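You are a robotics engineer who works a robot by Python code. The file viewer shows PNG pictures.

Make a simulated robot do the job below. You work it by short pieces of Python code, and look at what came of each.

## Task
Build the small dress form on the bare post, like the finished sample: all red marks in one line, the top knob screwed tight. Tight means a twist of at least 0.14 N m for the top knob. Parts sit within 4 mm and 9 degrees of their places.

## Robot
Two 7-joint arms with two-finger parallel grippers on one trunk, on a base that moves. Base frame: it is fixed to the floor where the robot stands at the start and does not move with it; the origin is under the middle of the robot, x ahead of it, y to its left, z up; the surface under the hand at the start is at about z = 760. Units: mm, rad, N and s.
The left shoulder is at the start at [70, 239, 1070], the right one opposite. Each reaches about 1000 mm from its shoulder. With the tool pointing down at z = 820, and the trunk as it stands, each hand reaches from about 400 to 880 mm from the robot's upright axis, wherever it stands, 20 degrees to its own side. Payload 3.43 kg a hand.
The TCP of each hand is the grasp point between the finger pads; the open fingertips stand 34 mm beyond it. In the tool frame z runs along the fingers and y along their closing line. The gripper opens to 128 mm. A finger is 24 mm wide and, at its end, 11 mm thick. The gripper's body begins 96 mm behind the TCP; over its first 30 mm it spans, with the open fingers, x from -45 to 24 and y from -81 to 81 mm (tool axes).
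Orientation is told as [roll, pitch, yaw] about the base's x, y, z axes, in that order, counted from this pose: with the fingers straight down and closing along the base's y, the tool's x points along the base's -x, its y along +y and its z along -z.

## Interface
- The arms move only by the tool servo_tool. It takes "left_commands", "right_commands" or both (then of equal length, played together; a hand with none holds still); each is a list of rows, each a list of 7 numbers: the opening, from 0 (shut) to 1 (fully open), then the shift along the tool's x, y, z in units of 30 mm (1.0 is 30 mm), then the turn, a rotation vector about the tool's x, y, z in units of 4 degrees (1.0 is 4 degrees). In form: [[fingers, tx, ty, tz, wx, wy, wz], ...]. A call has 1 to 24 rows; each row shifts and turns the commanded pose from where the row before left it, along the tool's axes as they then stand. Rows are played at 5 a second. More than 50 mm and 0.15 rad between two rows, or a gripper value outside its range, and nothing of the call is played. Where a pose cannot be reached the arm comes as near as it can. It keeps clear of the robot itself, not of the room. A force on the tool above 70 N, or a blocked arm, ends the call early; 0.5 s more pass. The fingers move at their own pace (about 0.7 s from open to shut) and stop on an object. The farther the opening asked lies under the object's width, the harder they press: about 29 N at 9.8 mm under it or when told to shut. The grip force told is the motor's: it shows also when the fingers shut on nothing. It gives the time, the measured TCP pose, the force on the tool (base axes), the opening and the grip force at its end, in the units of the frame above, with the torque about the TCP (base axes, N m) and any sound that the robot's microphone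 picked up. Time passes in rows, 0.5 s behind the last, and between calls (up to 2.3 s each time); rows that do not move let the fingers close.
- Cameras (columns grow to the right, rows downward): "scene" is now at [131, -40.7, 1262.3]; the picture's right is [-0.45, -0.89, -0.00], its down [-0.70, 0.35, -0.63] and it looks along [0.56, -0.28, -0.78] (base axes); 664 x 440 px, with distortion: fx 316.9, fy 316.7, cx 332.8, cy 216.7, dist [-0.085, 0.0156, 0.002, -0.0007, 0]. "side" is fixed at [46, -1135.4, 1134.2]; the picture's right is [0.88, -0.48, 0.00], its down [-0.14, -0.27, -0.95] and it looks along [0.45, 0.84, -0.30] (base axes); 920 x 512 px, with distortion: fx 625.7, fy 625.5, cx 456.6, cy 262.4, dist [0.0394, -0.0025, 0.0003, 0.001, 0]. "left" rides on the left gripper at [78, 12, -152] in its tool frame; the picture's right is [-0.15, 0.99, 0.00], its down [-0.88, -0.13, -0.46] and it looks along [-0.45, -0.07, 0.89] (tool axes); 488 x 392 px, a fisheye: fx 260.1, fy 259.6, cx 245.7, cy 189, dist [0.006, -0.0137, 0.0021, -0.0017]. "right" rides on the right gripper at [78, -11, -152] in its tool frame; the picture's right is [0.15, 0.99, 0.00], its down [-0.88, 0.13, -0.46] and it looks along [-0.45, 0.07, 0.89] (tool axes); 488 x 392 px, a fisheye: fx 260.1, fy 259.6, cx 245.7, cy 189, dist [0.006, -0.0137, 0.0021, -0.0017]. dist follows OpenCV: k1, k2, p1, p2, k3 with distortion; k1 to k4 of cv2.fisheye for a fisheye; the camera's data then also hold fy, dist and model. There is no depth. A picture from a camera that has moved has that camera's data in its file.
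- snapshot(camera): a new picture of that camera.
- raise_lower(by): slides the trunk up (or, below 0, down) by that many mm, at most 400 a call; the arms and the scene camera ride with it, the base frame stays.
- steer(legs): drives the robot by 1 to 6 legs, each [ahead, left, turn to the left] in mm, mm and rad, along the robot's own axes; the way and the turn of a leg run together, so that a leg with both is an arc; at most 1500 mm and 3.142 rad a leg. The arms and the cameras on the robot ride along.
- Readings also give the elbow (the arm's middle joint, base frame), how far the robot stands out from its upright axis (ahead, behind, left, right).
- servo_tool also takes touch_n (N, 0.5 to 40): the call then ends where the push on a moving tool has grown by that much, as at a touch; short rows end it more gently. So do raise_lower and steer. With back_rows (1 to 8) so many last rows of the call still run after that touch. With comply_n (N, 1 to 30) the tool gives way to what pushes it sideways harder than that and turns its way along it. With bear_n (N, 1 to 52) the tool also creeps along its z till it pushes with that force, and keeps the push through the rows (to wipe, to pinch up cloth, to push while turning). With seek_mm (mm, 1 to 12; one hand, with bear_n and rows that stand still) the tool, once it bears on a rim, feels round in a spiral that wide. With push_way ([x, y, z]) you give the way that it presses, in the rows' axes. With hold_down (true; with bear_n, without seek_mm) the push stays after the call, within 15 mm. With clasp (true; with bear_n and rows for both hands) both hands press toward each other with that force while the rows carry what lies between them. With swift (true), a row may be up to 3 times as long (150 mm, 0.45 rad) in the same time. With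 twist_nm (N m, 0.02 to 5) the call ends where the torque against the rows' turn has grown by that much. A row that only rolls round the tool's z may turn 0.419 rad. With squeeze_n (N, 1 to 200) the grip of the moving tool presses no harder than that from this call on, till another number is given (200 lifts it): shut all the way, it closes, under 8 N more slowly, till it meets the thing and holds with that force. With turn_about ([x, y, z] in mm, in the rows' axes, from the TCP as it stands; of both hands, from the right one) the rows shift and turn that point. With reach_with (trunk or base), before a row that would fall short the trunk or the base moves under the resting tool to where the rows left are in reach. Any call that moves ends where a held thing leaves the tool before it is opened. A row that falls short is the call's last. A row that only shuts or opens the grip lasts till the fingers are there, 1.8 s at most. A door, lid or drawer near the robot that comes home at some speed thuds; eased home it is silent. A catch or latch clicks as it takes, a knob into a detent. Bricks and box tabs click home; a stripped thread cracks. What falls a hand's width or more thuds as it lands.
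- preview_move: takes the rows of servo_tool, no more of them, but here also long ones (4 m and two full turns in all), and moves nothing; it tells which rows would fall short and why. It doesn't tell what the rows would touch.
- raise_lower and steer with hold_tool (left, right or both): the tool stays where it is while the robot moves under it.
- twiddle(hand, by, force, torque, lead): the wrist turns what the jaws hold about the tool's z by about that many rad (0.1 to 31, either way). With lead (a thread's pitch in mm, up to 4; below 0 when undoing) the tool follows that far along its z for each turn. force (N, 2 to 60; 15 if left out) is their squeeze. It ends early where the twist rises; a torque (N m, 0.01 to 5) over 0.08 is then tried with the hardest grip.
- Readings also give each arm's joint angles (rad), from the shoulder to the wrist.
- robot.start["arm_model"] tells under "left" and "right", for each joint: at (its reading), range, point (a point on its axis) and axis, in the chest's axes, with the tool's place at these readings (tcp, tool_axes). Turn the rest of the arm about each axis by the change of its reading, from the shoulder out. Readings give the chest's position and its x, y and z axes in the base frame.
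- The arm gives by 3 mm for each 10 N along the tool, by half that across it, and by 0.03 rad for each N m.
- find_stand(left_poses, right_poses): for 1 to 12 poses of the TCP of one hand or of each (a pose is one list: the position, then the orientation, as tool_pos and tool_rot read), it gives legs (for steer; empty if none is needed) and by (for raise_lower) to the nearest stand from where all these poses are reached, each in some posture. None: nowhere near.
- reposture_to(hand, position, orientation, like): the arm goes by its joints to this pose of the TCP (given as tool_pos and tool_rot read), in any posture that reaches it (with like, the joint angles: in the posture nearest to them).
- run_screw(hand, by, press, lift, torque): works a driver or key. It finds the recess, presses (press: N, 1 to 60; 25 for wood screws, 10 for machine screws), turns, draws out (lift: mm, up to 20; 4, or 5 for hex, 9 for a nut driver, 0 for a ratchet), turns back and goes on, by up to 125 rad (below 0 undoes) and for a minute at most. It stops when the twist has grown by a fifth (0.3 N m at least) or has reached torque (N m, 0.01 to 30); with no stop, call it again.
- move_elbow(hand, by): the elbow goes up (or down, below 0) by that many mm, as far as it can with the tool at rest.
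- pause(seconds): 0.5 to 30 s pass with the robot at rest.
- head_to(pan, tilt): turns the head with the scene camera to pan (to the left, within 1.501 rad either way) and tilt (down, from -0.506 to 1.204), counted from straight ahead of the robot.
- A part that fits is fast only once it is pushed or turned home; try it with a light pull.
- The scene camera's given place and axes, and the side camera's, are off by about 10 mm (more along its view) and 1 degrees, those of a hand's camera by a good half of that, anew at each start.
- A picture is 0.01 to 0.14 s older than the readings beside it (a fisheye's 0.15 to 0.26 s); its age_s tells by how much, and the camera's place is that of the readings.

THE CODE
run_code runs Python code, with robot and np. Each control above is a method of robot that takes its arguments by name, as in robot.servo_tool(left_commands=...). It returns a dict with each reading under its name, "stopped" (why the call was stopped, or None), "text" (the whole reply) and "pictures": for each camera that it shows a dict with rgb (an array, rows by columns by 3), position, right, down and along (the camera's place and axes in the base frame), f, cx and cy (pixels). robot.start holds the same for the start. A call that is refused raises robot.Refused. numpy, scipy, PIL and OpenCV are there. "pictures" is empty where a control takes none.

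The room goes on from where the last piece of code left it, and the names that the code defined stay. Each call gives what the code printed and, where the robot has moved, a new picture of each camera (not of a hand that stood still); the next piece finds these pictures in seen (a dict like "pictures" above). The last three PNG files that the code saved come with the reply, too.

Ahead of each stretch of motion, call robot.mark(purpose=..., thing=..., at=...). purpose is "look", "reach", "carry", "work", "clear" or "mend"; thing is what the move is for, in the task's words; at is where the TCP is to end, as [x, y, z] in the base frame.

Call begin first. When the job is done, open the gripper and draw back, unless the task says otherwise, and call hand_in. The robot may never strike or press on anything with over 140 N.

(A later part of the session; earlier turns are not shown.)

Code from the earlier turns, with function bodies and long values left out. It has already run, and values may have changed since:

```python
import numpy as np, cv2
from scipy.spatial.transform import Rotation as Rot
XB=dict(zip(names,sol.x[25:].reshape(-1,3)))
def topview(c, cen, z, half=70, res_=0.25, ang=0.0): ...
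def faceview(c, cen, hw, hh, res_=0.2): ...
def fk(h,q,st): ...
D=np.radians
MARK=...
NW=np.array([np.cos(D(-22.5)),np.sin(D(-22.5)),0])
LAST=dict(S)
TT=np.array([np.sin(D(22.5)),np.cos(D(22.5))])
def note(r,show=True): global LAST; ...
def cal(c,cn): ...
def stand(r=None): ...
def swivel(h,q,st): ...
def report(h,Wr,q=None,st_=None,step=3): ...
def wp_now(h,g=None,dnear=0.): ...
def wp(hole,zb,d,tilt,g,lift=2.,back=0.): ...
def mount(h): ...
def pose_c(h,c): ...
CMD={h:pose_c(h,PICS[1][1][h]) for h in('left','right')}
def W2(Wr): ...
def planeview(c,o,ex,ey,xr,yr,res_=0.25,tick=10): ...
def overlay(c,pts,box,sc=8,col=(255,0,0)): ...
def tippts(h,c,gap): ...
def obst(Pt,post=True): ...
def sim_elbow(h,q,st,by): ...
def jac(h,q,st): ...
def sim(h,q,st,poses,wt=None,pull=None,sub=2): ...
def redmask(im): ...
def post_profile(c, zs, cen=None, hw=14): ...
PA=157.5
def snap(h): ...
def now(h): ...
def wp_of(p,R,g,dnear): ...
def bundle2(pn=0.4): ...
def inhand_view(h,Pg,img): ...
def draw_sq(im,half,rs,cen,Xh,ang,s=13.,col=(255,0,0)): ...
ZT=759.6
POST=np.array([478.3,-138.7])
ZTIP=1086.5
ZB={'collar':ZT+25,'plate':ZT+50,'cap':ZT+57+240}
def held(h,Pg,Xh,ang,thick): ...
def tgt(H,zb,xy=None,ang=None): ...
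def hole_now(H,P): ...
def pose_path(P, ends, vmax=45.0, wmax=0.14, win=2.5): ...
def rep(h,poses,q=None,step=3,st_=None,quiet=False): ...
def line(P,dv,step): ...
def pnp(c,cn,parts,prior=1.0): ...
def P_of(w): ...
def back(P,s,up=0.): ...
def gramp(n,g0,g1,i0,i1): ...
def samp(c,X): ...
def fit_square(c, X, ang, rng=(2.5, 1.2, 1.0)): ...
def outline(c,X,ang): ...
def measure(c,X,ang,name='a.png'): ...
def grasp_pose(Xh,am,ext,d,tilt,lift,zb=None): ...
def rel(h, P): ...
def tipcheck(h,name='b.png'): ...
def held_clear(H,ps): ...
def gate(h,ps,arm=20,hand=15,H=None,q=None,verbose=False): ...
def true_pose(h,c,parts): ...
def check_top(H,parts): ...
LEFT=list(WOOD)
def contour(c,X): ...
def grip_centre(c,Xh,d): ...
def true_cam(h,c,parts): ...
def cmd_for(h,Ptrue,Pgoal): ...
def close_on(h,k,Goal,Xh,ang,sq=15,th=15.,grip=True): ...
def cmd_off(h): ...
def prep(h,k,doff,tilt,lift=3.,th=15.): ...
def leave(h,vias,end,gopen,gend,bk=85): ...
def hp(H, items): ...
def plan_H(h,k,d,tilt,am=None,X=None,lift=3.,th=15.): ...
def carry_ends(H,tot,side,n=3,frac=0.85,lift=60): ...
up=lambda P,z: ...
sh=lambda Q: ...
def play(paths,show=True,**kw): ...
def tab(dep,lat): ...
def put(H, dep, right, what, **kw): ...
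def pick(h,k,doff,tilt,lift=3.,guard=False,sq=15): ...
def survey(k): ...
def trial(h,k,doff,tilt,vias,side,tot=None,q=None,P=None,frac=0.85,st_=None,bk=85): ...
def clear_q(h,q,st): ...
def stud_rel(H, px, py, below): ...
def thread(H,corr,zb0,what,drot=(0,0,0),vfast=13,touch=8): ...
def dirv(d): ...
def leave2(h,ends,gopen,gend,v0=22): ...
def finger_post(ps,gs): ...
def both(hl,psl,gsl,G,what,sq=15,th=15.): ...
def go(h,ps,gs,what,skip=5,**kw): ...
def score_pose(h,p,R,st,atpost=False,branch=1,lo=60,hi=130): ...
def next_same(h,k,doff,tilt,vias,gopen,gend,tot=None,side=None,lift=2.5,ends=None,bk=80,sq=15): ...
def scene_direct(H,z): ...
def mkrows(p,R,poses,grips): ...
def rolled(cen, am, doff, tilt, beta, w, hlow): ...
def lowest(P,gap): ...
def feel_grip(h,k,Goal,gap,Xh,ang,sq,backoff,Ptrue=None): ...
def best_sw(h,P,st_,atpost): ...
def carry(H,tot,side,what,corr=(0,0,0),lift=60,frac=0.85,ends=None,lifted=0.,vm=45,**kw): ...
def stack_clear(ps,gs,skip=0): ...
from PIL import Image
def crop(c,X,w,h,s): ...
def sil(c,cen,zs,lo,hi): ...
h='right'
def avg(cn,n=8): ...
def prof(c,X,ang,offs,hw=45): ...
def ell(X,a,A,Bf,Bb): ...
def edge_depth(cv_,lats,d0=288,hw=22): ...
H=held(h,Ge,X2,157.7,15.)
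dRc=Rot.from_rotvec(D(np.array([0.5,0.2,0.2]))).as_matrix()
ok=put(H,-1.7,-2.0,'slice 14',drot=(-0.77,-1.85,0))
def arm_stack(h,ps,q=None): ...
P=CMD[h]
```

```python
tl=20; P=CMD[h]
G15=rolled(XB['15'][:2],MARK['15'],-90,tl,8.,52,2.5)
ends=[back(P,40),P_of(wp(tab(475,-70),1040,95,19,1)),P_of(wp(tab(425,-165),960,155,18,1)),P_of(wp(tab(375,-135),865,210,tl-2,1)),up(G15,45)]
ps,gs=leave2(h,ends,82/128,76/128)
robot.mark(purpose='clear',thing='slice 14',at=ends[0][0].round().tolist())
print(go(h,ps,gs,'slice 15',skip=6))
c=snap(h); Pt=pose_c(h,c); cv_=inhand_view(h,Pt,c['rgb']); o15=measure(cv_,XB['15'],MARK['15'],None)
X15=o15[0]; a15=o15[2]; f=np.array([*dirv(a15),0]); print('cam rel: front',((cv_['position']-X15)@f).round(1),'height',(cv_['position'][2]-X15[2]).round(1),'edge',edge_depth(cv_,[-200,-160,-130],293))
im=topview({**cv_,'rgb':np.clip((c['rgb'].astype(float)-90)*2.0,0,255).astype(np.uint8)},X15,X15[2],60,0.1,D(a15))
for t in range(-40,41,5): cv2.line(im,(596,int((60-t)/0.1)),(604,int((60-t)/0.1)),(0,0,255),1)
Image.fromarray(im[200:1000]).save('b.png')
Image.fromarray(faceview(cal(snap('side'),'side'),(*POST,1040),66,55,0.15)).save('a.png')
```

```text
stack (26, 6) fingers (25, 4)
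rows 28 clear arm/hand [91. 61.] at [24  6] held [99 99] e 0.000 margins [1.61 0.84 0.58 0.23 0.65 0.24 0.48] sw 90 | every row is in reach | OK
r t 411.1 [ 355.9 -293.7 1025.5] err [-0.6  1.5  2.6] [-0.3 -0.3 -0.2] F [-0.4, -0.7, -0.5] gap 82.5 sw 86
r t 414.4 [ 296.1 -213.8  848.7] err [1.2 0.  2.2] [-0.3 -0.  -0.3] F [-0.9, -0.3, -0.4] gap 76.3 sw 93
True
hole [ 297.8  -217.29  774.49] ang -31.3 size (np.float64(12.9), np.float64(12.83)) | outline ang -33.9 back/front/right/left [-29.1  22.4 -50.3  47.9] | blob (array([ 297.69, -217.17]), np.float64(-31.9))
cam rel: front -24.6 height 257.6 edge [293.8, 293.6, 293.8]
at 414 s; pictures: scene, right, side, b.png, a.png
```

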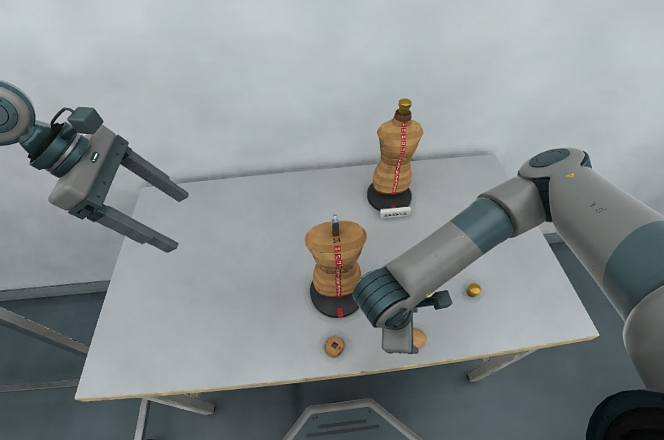

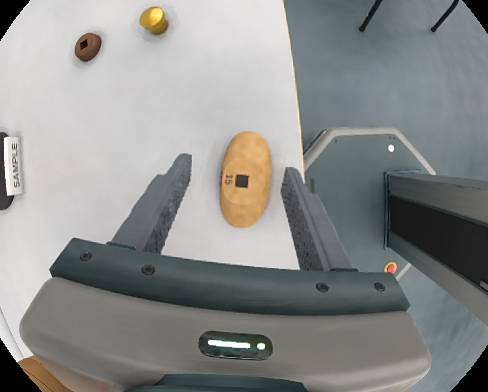

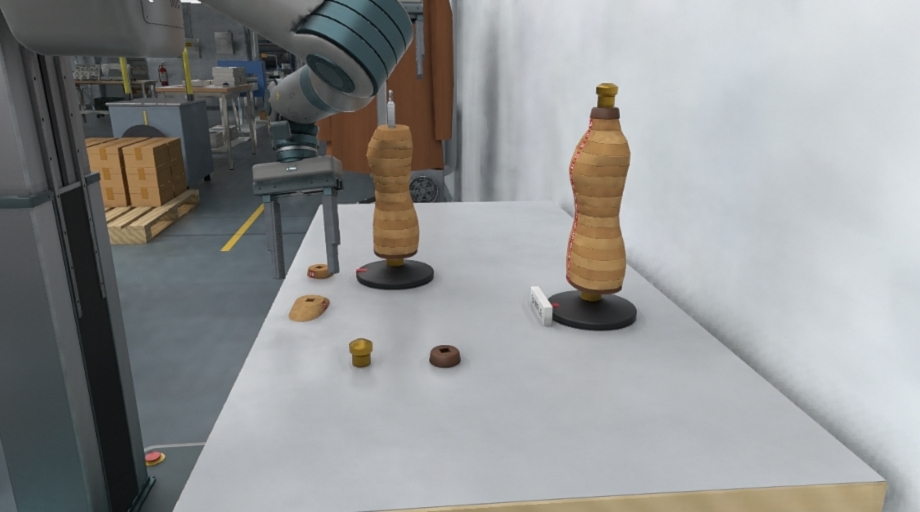

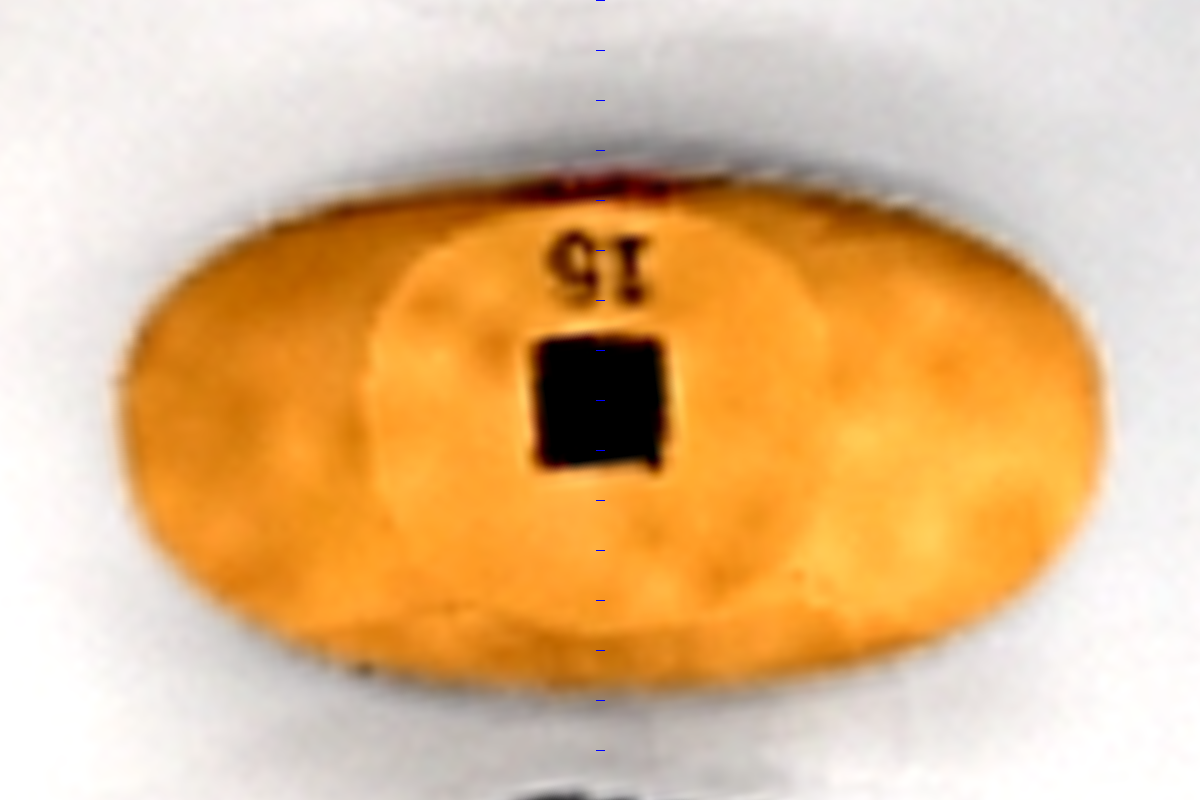

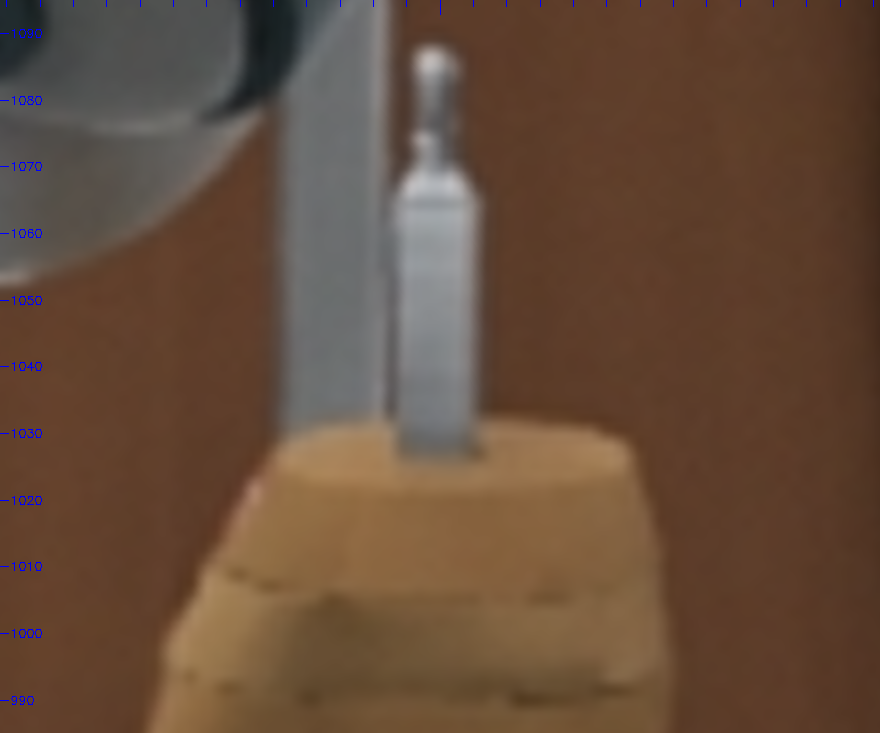

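```python
a15=-32.7
Gd=rolled(X15[:2]-3.1*dirv(a15),a15,-90,20,6.,50.5,3.3); Gc=cmd_for(h,Pt,Gd); print('lowest open',round(lowest(Gd,62)-ZT,1),(Gc[0]-Gd[0]).round(1))
p0=pose_path(CMD[h],[up(Gc,16),Gc],vmax=[14,5],wmax=0.07,win=1.5)
Hd=held(h,Gd,X15,a15,15.); off=Gc[0]-Gd[0]
ends=[(p+off,R@Gd[1].T@Gc[1]) for p,R in hp(Hd,[(tab(314,-95),ZT,-22.5)])]
pd=pose_path(Gc,ends,vmax=12,wmax=0.08,win=2); gl=(50.3-4.5)/128
if gate(h,p0+pd,hand=12) and arm_stack(h,p0+pd)[0]>20:
    robot.mark(purpose='reach',thing='slice 15',at=Gc[0].round().tolist())
    r=play({h:(p0,gramp(len(p0),76/128,62/128,0,3))},touch_n=4)
    if r['stopped'] is None:
        r=play({h:([Gc],[gl])},squeeze_n=5); print(r['right_gripper_force'])
        if 47.5<r['right_finger_gap']<54:
            robot.mark(purpose='carry',thing='slice 15',at=pd[-1][0].round().tolist())
            r=play({h:(pd,[gl]*len(pd))}); print(r['right_gripper_force'])
c=snap(h); Pn=pose_c(h,c); cv_=inhand_view(h,Pn,c['rgb']); hb,a,_=hole_now(Hd,Pn); o=measure(cv_,[*hb[:2],ZT+15],a,'b.png'); print(o[0][:2]@NW[:2],o[0][:2]@TT,edge_depth(cv_,[-200,-180,-160],293))
```

```text
lowest open 2.0 [-0.6  0.6 -1.8]
rows 13 clear arm/hand [109.  88.] at [6 6] held [99 99] e 0.000 margins [1.83 0.79 0.38 0.27 0.49 0.29 0.42] sw 94 | every row is in reach | OK
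r t 416.9 [ 292.3 -210.9  802.1] err [-0.9 -0.7  2.5] [-0.7 -0.3 -0.3] F [0.5, 0.3, 0.1] gap 61.9 sw 94
r t 418.0 [ 292.8 -210.9  802.1] err [-0.4 -0.7  2.5] [-0.6  0.1 -0.2] F [0.0, -1.3, 2.5] gap 48.6 sw 94
5.3
r t 419.6 [ 248.4 -201.5  802.9] err [0.4 0.2 3.2] [-0.6 -0.3 -0.2] F [1.1, -0.3, 3.7] gap 48.2 sw 94
3.1
hole [ 252.57 -207.5   774.6 ] ang 336.6 size (np.float64(12.69), np.float64(12.79)) | outline ang 336.1 back/front/right/left [-28.3  21.8 -50.   47.4] | blob (array([ 252.62, -207.61]), np.float64(-22.5))
312.7523965185667 -95.0534673582458 [292.2, 292.0, 291.8]
at 420 s; pictures: scene, right, side, b.png
```

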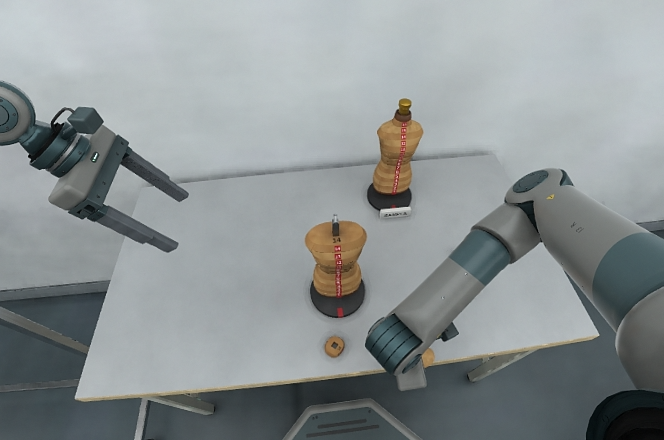

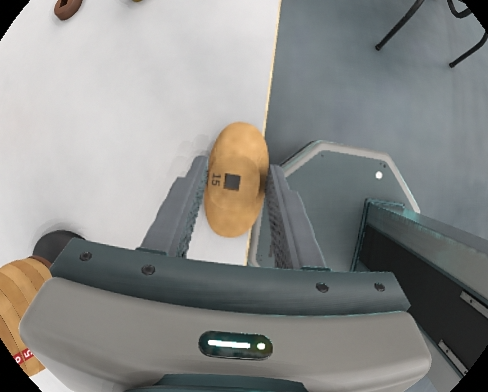

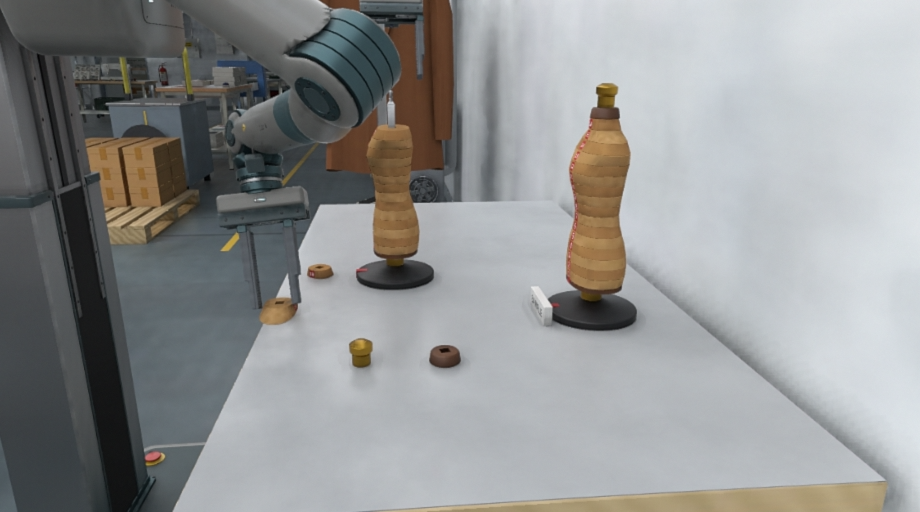

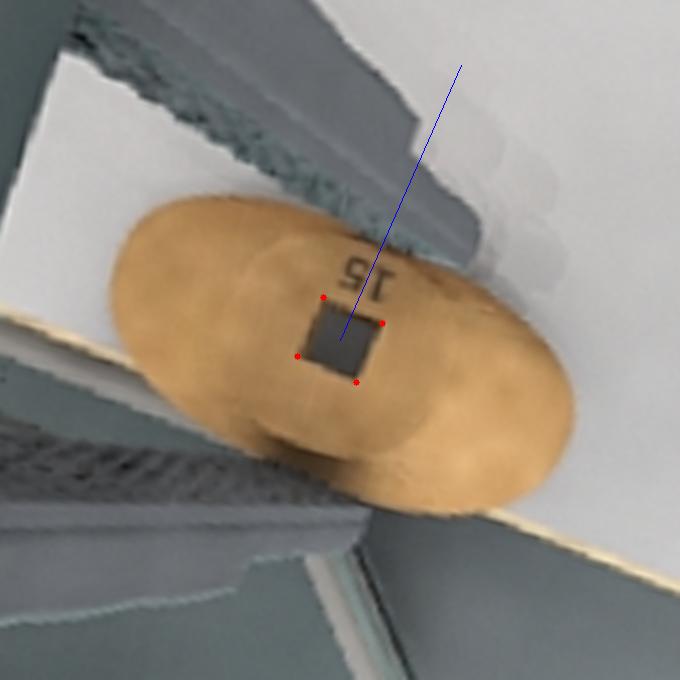

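```python
Xe=o[0].copy(); ae=-23.3
Ge=rolled(Xe[:2]-3.6*dirv(ae),ae,-90,20,11.5,51.5,-2.6)
Ptrue=(np.array([*Pn[0][:2],Gd[0][2]+0.7]),Pn[1]); Gc=cmd_for(h,Ptrue,Ge); print((Gc[0]-CMD[h][0]).round(1),np.degrees(Rot.from_matrix(Gc[1]@CMD[h][1].T).as_rotvec()).round(1))
p0=[CMD[h]]+pose_path(CMD[h],[Gc],vmax=4,wmax=0.06,win=1.)
if gate(h,p0,hand=12):
    robot.mark(purpose='reach',thing='slice 15',at=Gc[0].round().tolist())
    r=play({h:(p0,[61/128]*len(p0))},touch_n=6)
    if r['stopped'] is None:
        r=play({h:([Gc],[0.])},squeeze_n=14); gp=r['right_finger_gap']; print(r['right_gripper_force'])
        c=snap(h); X2,a1,a2,ext=measure(inhand_view(h,Ge,c['rgb']),Xe,ae,None)
        if 49.5<gp<54 and abs(r['right_ft_force'][2])<2.5:
            H=held(h,Ge,X2,(a1+a2)/2,15.); H['a1']=a1; H['rad']=53.; H['img']=c['rgb']; H['seat']=ZB['15']+0.5; H['g']=(gp-5.5)/128
            robot.mark(purpose='carry',thing='slice 15',at=(CMD[h][0]+[0,0,8]).round().tolist())
            P=CMD[h]; r=play({h:([up(P,3),up(P,8)],[H['g']]*2)}); print(r['right_gripper_force'])
            c=snap(h); o2=measure(inhand_view(h,Ge,c['rgb']),X2,ae,'b.png'); print((o2[0]-X2).round(2))
```

```text
[-4.3  2.  -4.5] [-1.9 -4.9 -0.9]
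rows 4 clear arm/hand [165. 130.] at [0 0] held [99 99] e 0.000 margins [1.9  0.76 0.34 0.26 0.39 0.26 0.43] sw 92 | every row is in reach | OK
r t 422.0 [ 244.2 -200.5  796.8] err [ 0.4 -0.9  1.7] [-0.5  0.  -0.4] F [0.4, 0.5, 0.2] gap 61.8 sw 92
r t 423.1 [ 243.8 -200.5  796.8] err [ 0.  -0.9  1.7] [-0.6  0.  -0.4] F [-0.3, -1.0, 0.3] gap 50.5 sw 92
14.1
hole [ 251.94 -205.83  774.6 ] ang -22.2 size (np.float64(13.27), np.float64(13.08)) | outline ang -23.7 back/front/right/left [-30.5  20.9 -50.6  47.7] | blob (array([ 251.89, -205.94]), np.float64(-21.1))
r t 424.0 [ 243.2 -200.4  804. ] err [-0.6 -0.8  0.8] [-0.7  0.  -0.3] F [-0.4, -0.8, -0.7] gap 50.5 sw 92
13.5
hole [ 251.89 -205.79  774.6 ] ang -22.2 size (np.float64(13.23), np.float64(13.1)) | outline ang -24.6 back/front/right/left [-30.5  21.3 -83.1  65. ] | blob (array([ 251.8 , -206.02]), np.float64(-21.8))
[-0.05  0.04  0.  ]
at 424 s; pictures: scene, right, side, b.png
```

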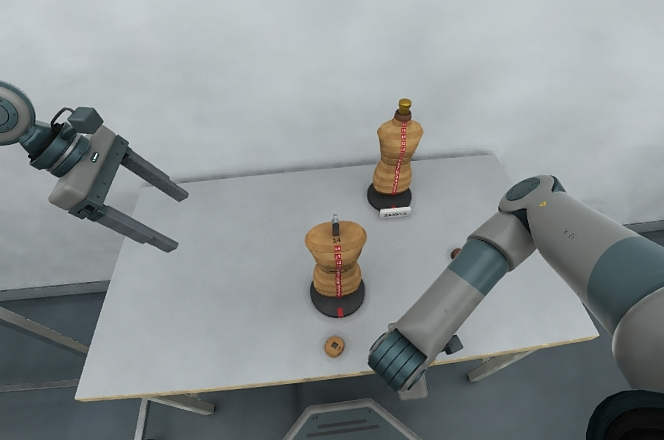

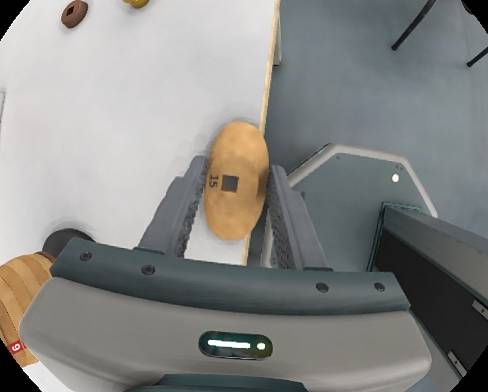

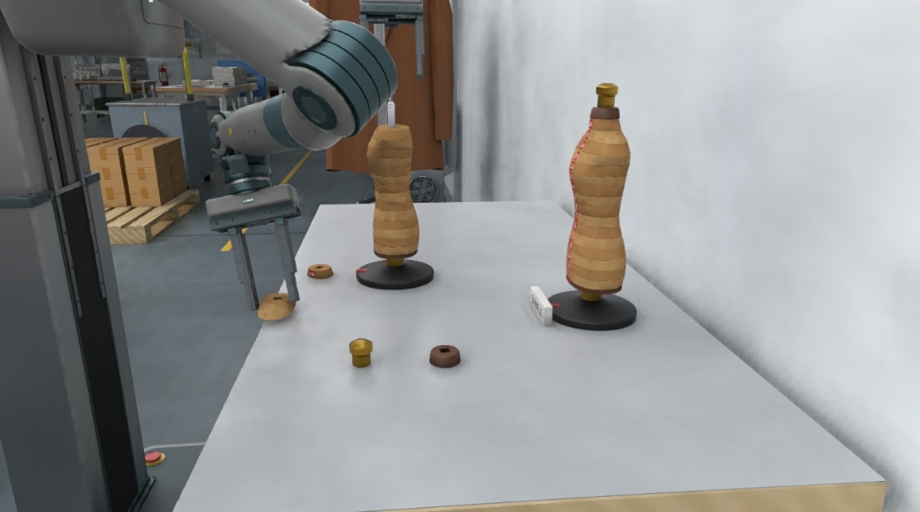

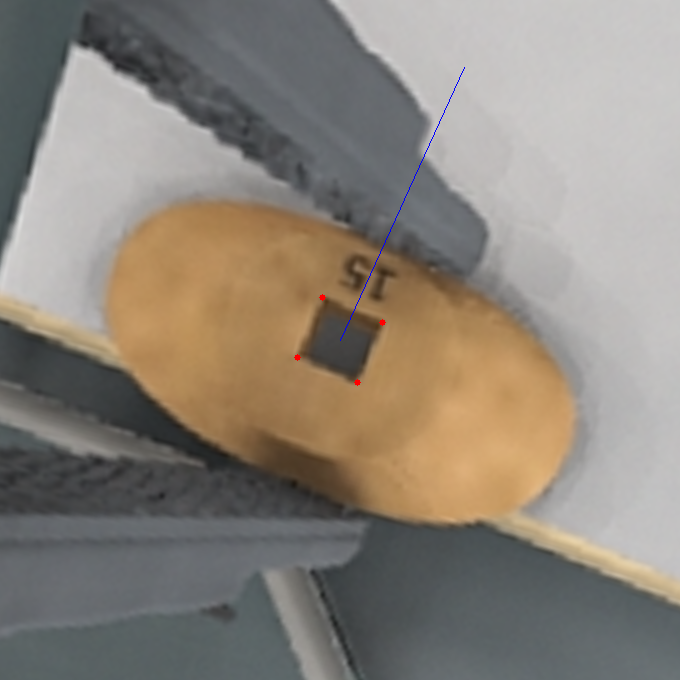

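```python
LEFT.remove('15'); a0=H['ang']; print(a0)
e2=hp(H,[(tab(322,-105),ZT+45,a0),(tab(390,-150),870,a0-50),(tab(455,-130),1000,a0-110),(POST-85*TT,ZTIP+24,a0-160),(POST-13*TT,ZTIP+20,PA-358),(POST,ZTIP+8,PA)])
e2=[(p,dRc@R) for p,R in e2]
p2=pose_path(CMD[h],e2,vmax=[27,40,40,40,40,14]); cl=(arm_stack(h,p2),stack_clear(p2,[0.42]*len(p2))); print(cl)
if cl[0][0]>20 and cl[1][0]>15:
    Ptop=carry(H,0,None,'slice 15',corr=(1.0,-3.0,-1.0),ends=e2,lifted=8,vm=40)
```

```text
-22.957364765511528
((61, 9), (30, 12))
rows 28 clear arm/hand [85. 59.] at [ 9 12] held [  7. 207.] e 0.000 margins [1.46 0.76 0.34 0.16 0.41 0.23 0.53] sw 84 | every row is in reach | OK
rows 3 clear arm/hand [107.  58.] at [2 2] held [99 99] e 0.000 margins [1.5  0.96 1.05 0.53 1.41 0.68 2.84] sw 85 | every row | OK
r t 427.3 [ 347.3 -285.2  989.2] err [-2.4  0.4  2.7] [-0.4  0.  -0.2] F [-0.4, 0.2, -0.8] gap 50.5 sw 91
r t 430.5 [ 487.2 -145.5 1132.9] err [-0.1  1.8  1.4] [-0.4 -0.1 -0.3] F [0.1, 0.5, 0.2] gap 50.5 sw 88
n 0 hole bottom [ 478.08 -140.01 1094.97] off [-0.22 -1.31] ang 157.4 tilt [ 0.08 -0.09] raw off [-0.22 -1.31]
pnp depth 0.30 right 1.29
at 431 s; pictures: scene, right, side, a.png
```

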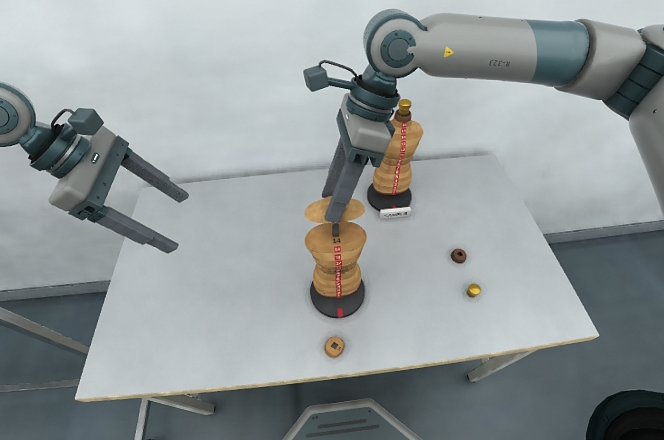

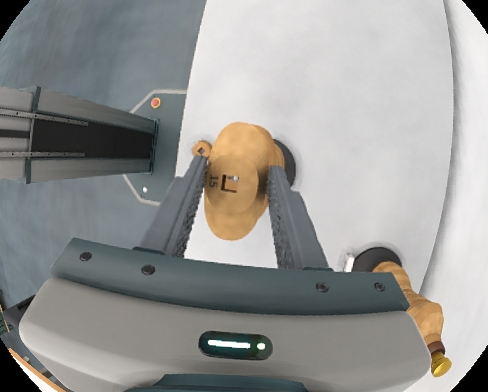

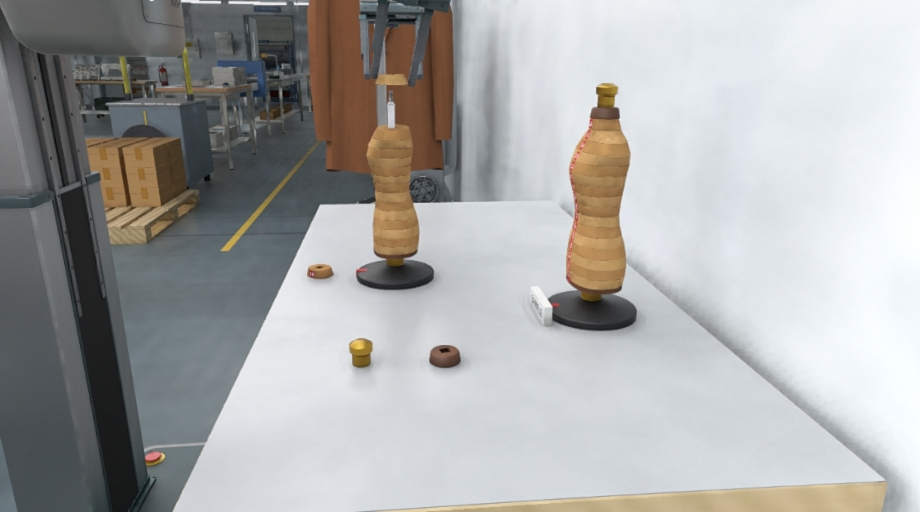

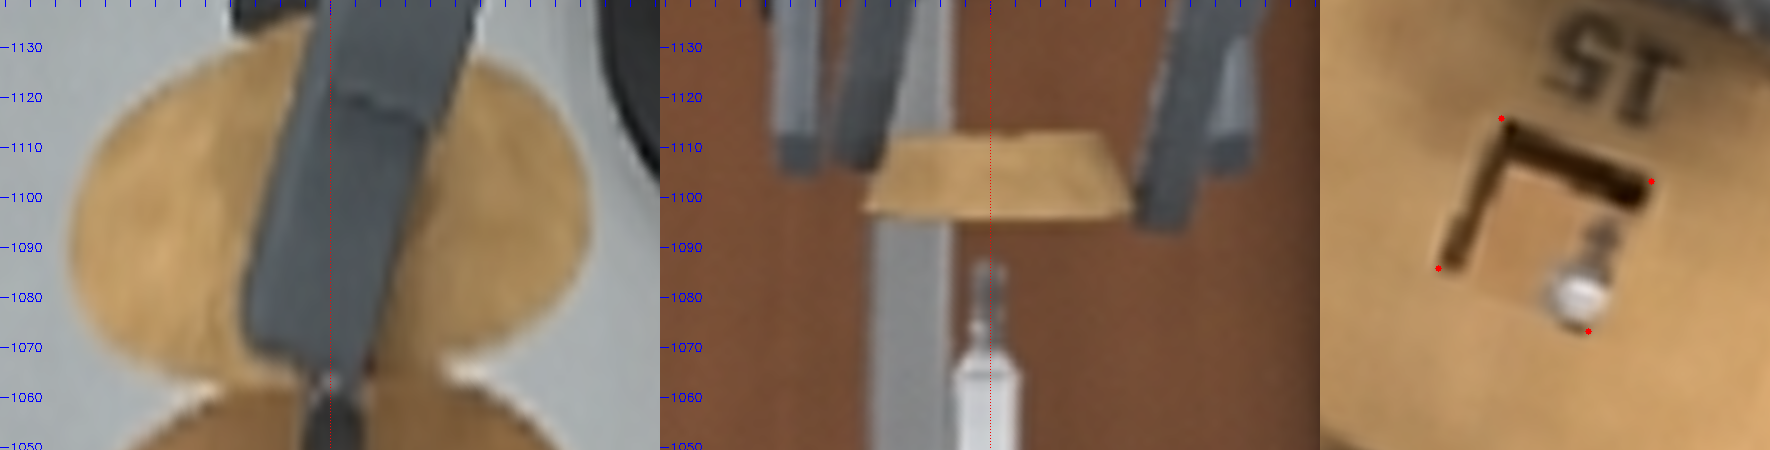

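```python
print(stud_rel(H,1579,297,26.),stud_rel(H,1579,297,24.))
cv_=inhand_view(h,H['Pg'],H['img']); print((cv_['position']-H['Xh']).round(1))
print(post_profile(cal(snap('scene'),'scene'),[1040,1048,1056],hw=16))
```

```text
(0.4, 2.52) (0.04, 2.69)
[-46.4  -4.7 205.2]
(array([[ 0.397, 12.826],
       [ 0.549, 12.714],
       [ 0.639, 11.657]]), array([-0.463, -0.886,  0.   ]))
at 431 s; pictures: none, as the robot has not moved
```

```python
Ptop=check_top(H,LEFT); c=snap(h); print({k:c[k] for k in c if k not in('rgb',)})
Image.fromarray(c['rgb'][160:210,205:255]).resize((800,800),Image.NEAREST).save('b.png')
```

```text
n 0 hole bottom [ 478.08 -140.01 1094.97] off [-0.22 -1.31] ang 157.4 tilt [ 0.08 -0.09] raw off [-0.22 -1.31]
{'position': array([ 515.2, -135.7, 1301.5]), 'right': array([ 0.955, -0.255, -0.15 ]), 'down': array([-0.242, -0.965,  0.099]), 'along': array([-0.17 , -0.058, -0.984]), 'f': 260.1, 'cx': 245.7, 'cy': 189.0, 'fy': 259.6, 'dist': array([ 0.006, -0.014,  0.002, -0.002]), 'model': 'fisheye', 'age_s': 0.249}
at 431 s; pictures: a.png, b.png
```

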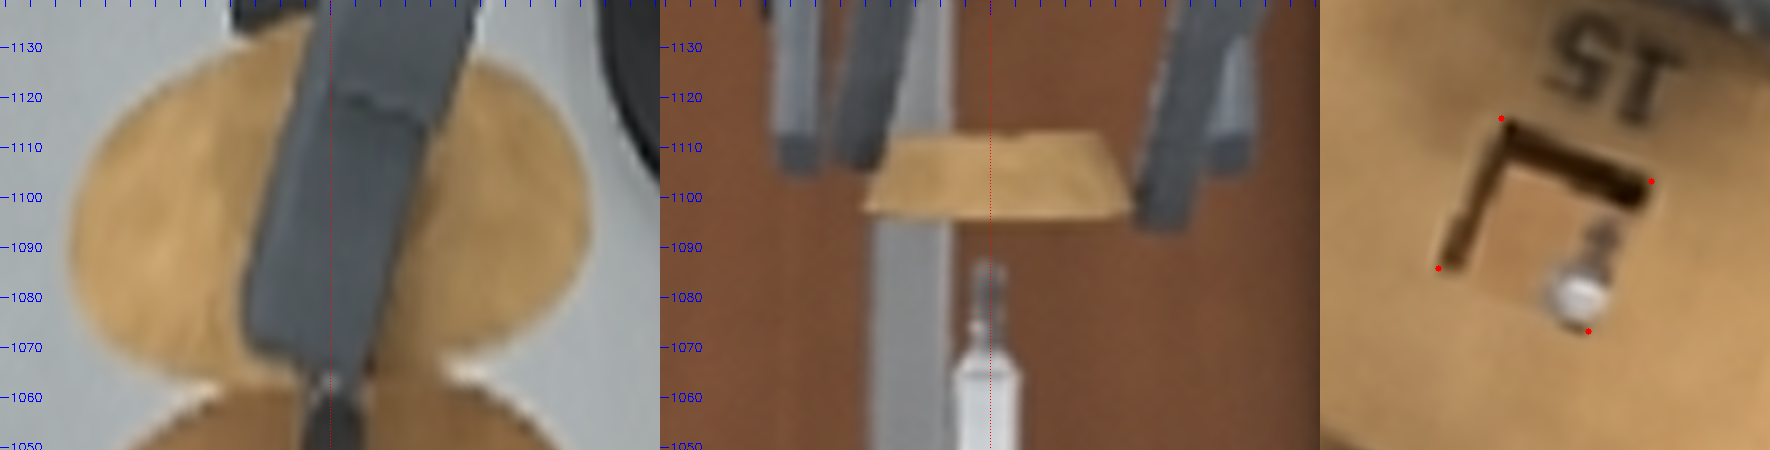

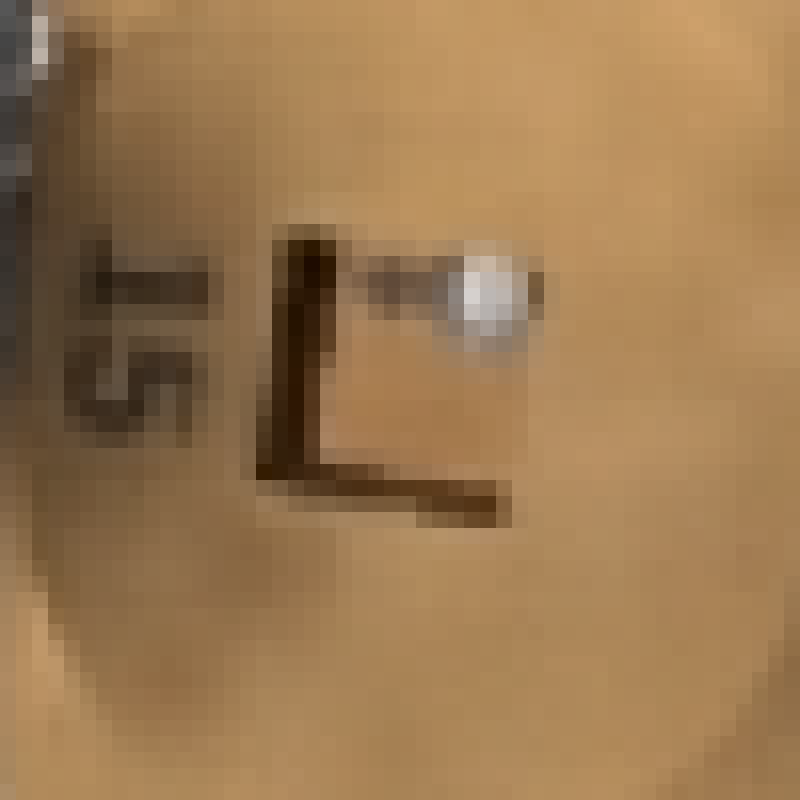

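```python
r=robot.pause(seconds=0.5); note(r,False); Ptop=check_top(H,LEFT)
```

```text
n 0 hole bottom [ 478.06 -140.01 1094.98] off [-0.24 -1.31] ang 157.4 tilt [ 0.08 -0.09] raw off [-0.24 -1.31]
at 431 s; pictures: scene, side, a.png
```

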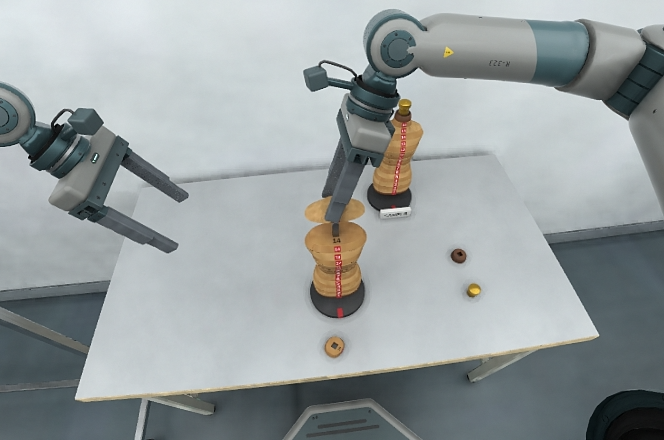

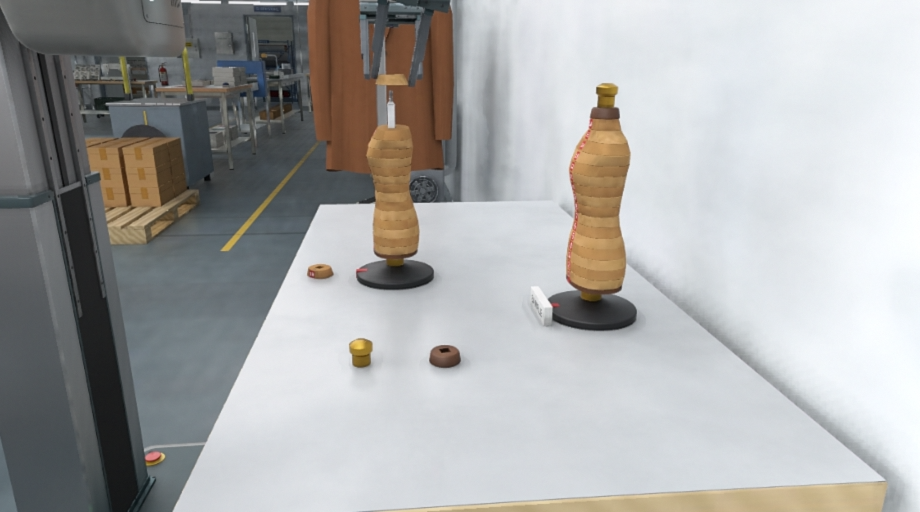

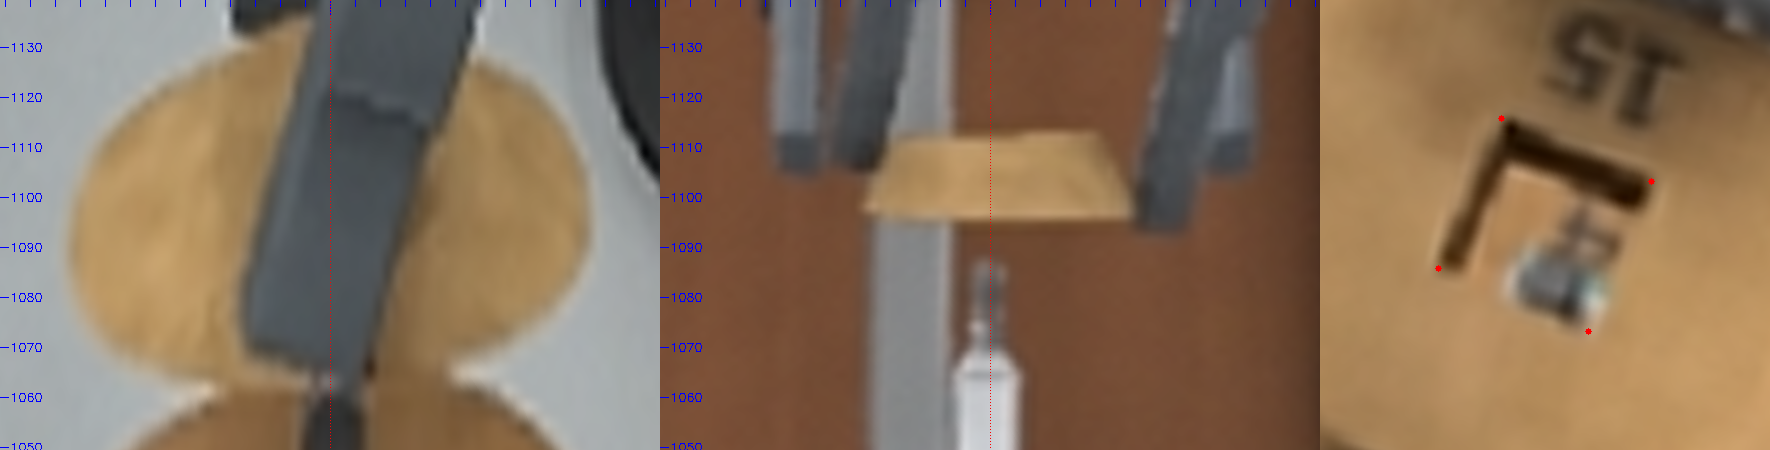

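```python
o=stud_rel(H,1551,286,26.); print(o)
H['hb'][2]=1096.5
ok=put(H,(o[0]-0.2)/2,(o[1]-0.5)/2,'slice 15'); print(ok)
Image.fromarray(faceview(cal(snap('side'),'side'),(*POST,1050),66,55,0.15)).save('a.png')
```

```text
(0.33, -0.19)
r t 433.8 [ 486.9 -146.7 1081.9] err [-0.2  0.9  2.4] [-0.4 -0.1 -0.3] F [-0.5, 0.5, 0.0] gap 50.5 sw 88
r t 435.6 [ 486.8 -145.8 1066.5] err [-0.3  1.8  2.4] [-0.3 -0.1 -0.3] F [-1.0, 0.5, -0.1] gap 50.5 sw 88
NOTE stopped in row 6 (right hand): the force on the tool changed by as much as  {}
seat: underside 1026.9, expected 1027.1 n 0 xy [ 1.2 -1.9]
True
at 436 s; pictures: scene, right, side, a.png
```

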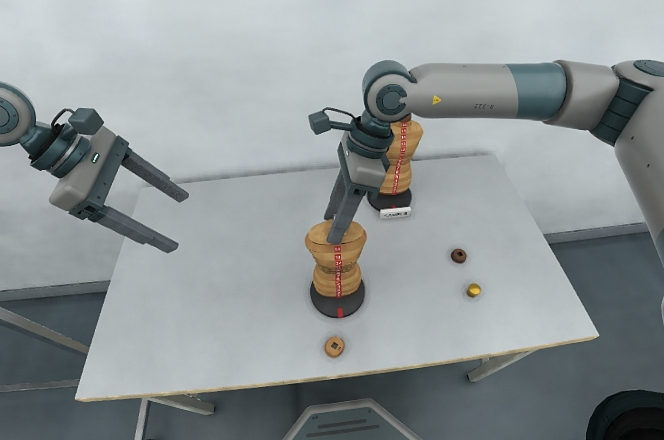

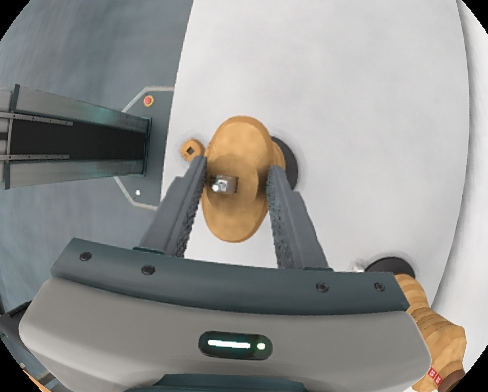

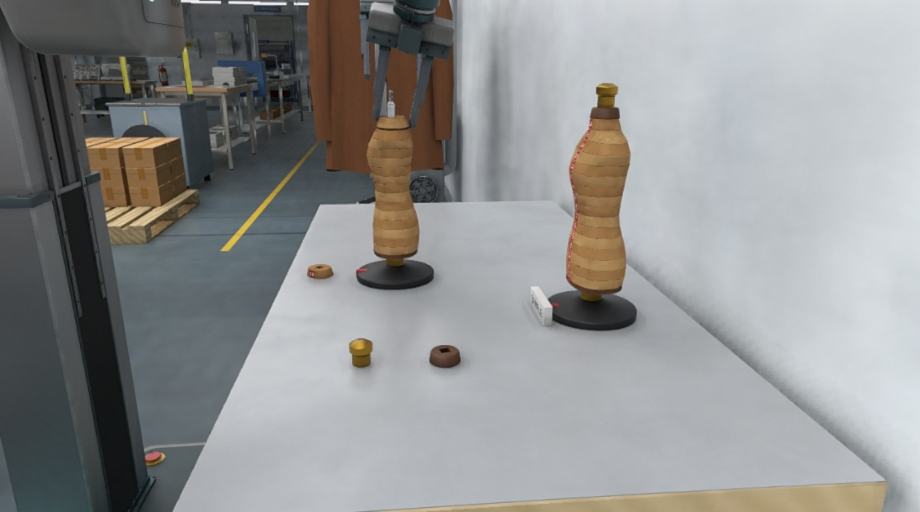

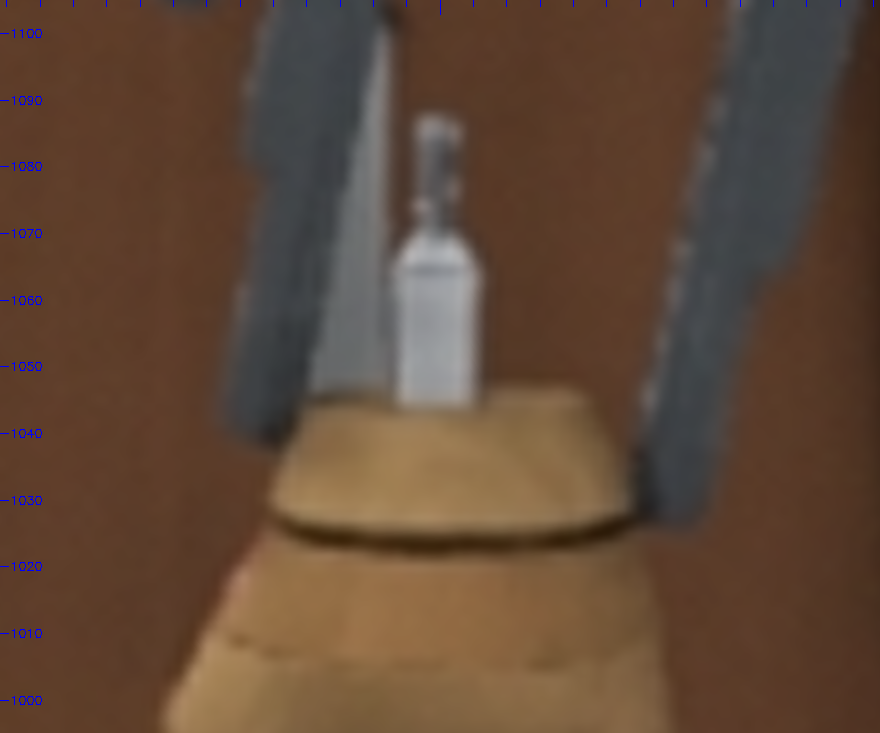

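```python
STACK=ZB['16']; P=CMD[h]; print(XB['16'],MARK['16'])
for tl in (14,8,0):
    G16=P_of(wp(XB['16'][:2],ZT,MARK['16']-90,tl,1,lift=3))
    ends=[back(P,48),P_of(wp(tab(465,-45),1075,75,17,1)),P_of(wp(tab(385,-50),990,95,12,1)),P_of(wp(tab(345,30),880,112,tl,1)),up(G16,45)]
    ps,gs=leave2(h,ends,68/128,66/128); pl=ps+line(ps[-1],[0,0,-45],10)
    print(tl,stack_clear(pl,[0.55]*len(pl),6),finger_post(ps,gs),arm_stack(h,pl)); gate(h,ps,hand=12,verbose=(tl==8))
    q1=sim(h,LAST[h+'_joint angles'],stand(),pl)[-1,:7]; print('at grip',q1.round(2))
    Ht=held(h,G16,np.array([*XB['16'][:2],ZT+15]),MARK['16'],15.); Ht['rad']=24; a0=MARK['16']
    e2=hp(Ht,[(XB['16'][:2],ZT+50,a0),(tab(365,55),950,a0-15),(tab(425,45),ZTIP+22,a0-40),(POST-12*NW[:2],ZTIP+20,PA+1),(POST,ZTIP+8,PA)])
    p2=pose_path(G16,e2,vmax=[27,45,45,45,14]); rep(h,p2,q1,quiet=True); print(held_clear(Ht,p2).min(0),arm_stack(h,p2,q1),stack_clear(p2,[0.35]*len(p2)))
```

```text
[358.945 -64.74  774.542] -150
14 (0, 14) (11, 2) (2, 21)
rows 17 clear arm/hand [41. 33.] at [16 13] held [99 99] e 0.000 margins [1.44 0.76 0.67 0.09 0.86 0.7  2.3 ] sw 88 | every row is in reach | OK
at grip [ 1.07  0.35 -1.92  1.97 -2.06  1.14 -0.75]
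rows 14 min clear arm/hand [41. 12.] max e 0.000 limit margin [1.39 0.75 0.64 0.17 0.81 0.6  2.25] end sw 87
[  8.    276.306] (3, 0) (0, 3)
8 (8, 12) (11, 2) (21, 21)
rows 17 clear arm/hand [58. 44.] at [16 12] held [99 99] e 0.000 margins [1.44 0.7  0.64 0.08 0.77 0.66 2.41] sw 89 | every row is in reach | OK
0 [ 487. -146. 1065.] [ 1.44  0.56 -1.57  1.97 -1.43  1.24 -0.17] e0.000 sw88 [107.  59.]
3 [ 488. -153. 1080.] [ 1.47  0.57 -1.55  1.97 -1.4   1.26 -0.18] e0.000 sw88 [124.  63.]
6 [ 438. -200. 1109.] [ 1.53  0.72 -1.54  2.18 -1.45  1.3  -0.22] e0.000 sw88 [174.  67.]
9 [ 352. -193. 1040.] [ 1.44  0.76 -1.66  2.41 -1.7   1.31 -0.34] e0.000 sw91 [148.  49.]
12 [ 332. -120.  940.] [ 1.27  0.5  -1.82  2.36 -1.98  1.35 -0.38] e0.000 sw91 [92. 44.]
15 [354. -65. 851.] [ 1.15  0.31 -1.92  2.12 -2.09  1.28 -0.57] e0.000 sw89 [60. 59.]
16 [357. -61. 843.] [ 1.15  0.3  -1.93  2.09 -2.09  1.27 -0.59] e0.000 sw89 [58. 59.]
rows 17 min clear arm/hand [58. 44.] max e 0.000 limit margin [1.44 0.7  0.64 0.08 0.77 0.66 2.41] end sw 89
at grip [ 1.08  0.29 -1.97  2.   -2.15  1.22 -0.63]
rows 14 min clear arm/hand [58. 12.] max e 0.000 limit margin [1.38 0.7  0.6  0.17 0.72 0.5  2.38] end sw 87
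[  8.    276.306] (22, 0) (14, 4)
0 (11, 8) (11, 2) (35, 21)
rows 17 clear arm/hand [69. 49.] at [16  9] held [99 99] e 0.000 margins [1.44 0.63 0.59 0.08 0.68 0.56 2.53] sw 89 | every row is in reach | OK
at grip [ 1.1   0.23 -2.02  2.02 -2.24  1.32 -0.51]
rows 14 min clear arm/hand [69.  3.] max e 0.000 limit margin [1.37 0.63 0.55 0.17 0.63 0.37 2.5 ] end sw 88
[  8.    276.306] (36, 0) (15, 7)
at 436 s; pictures: scene, side
```

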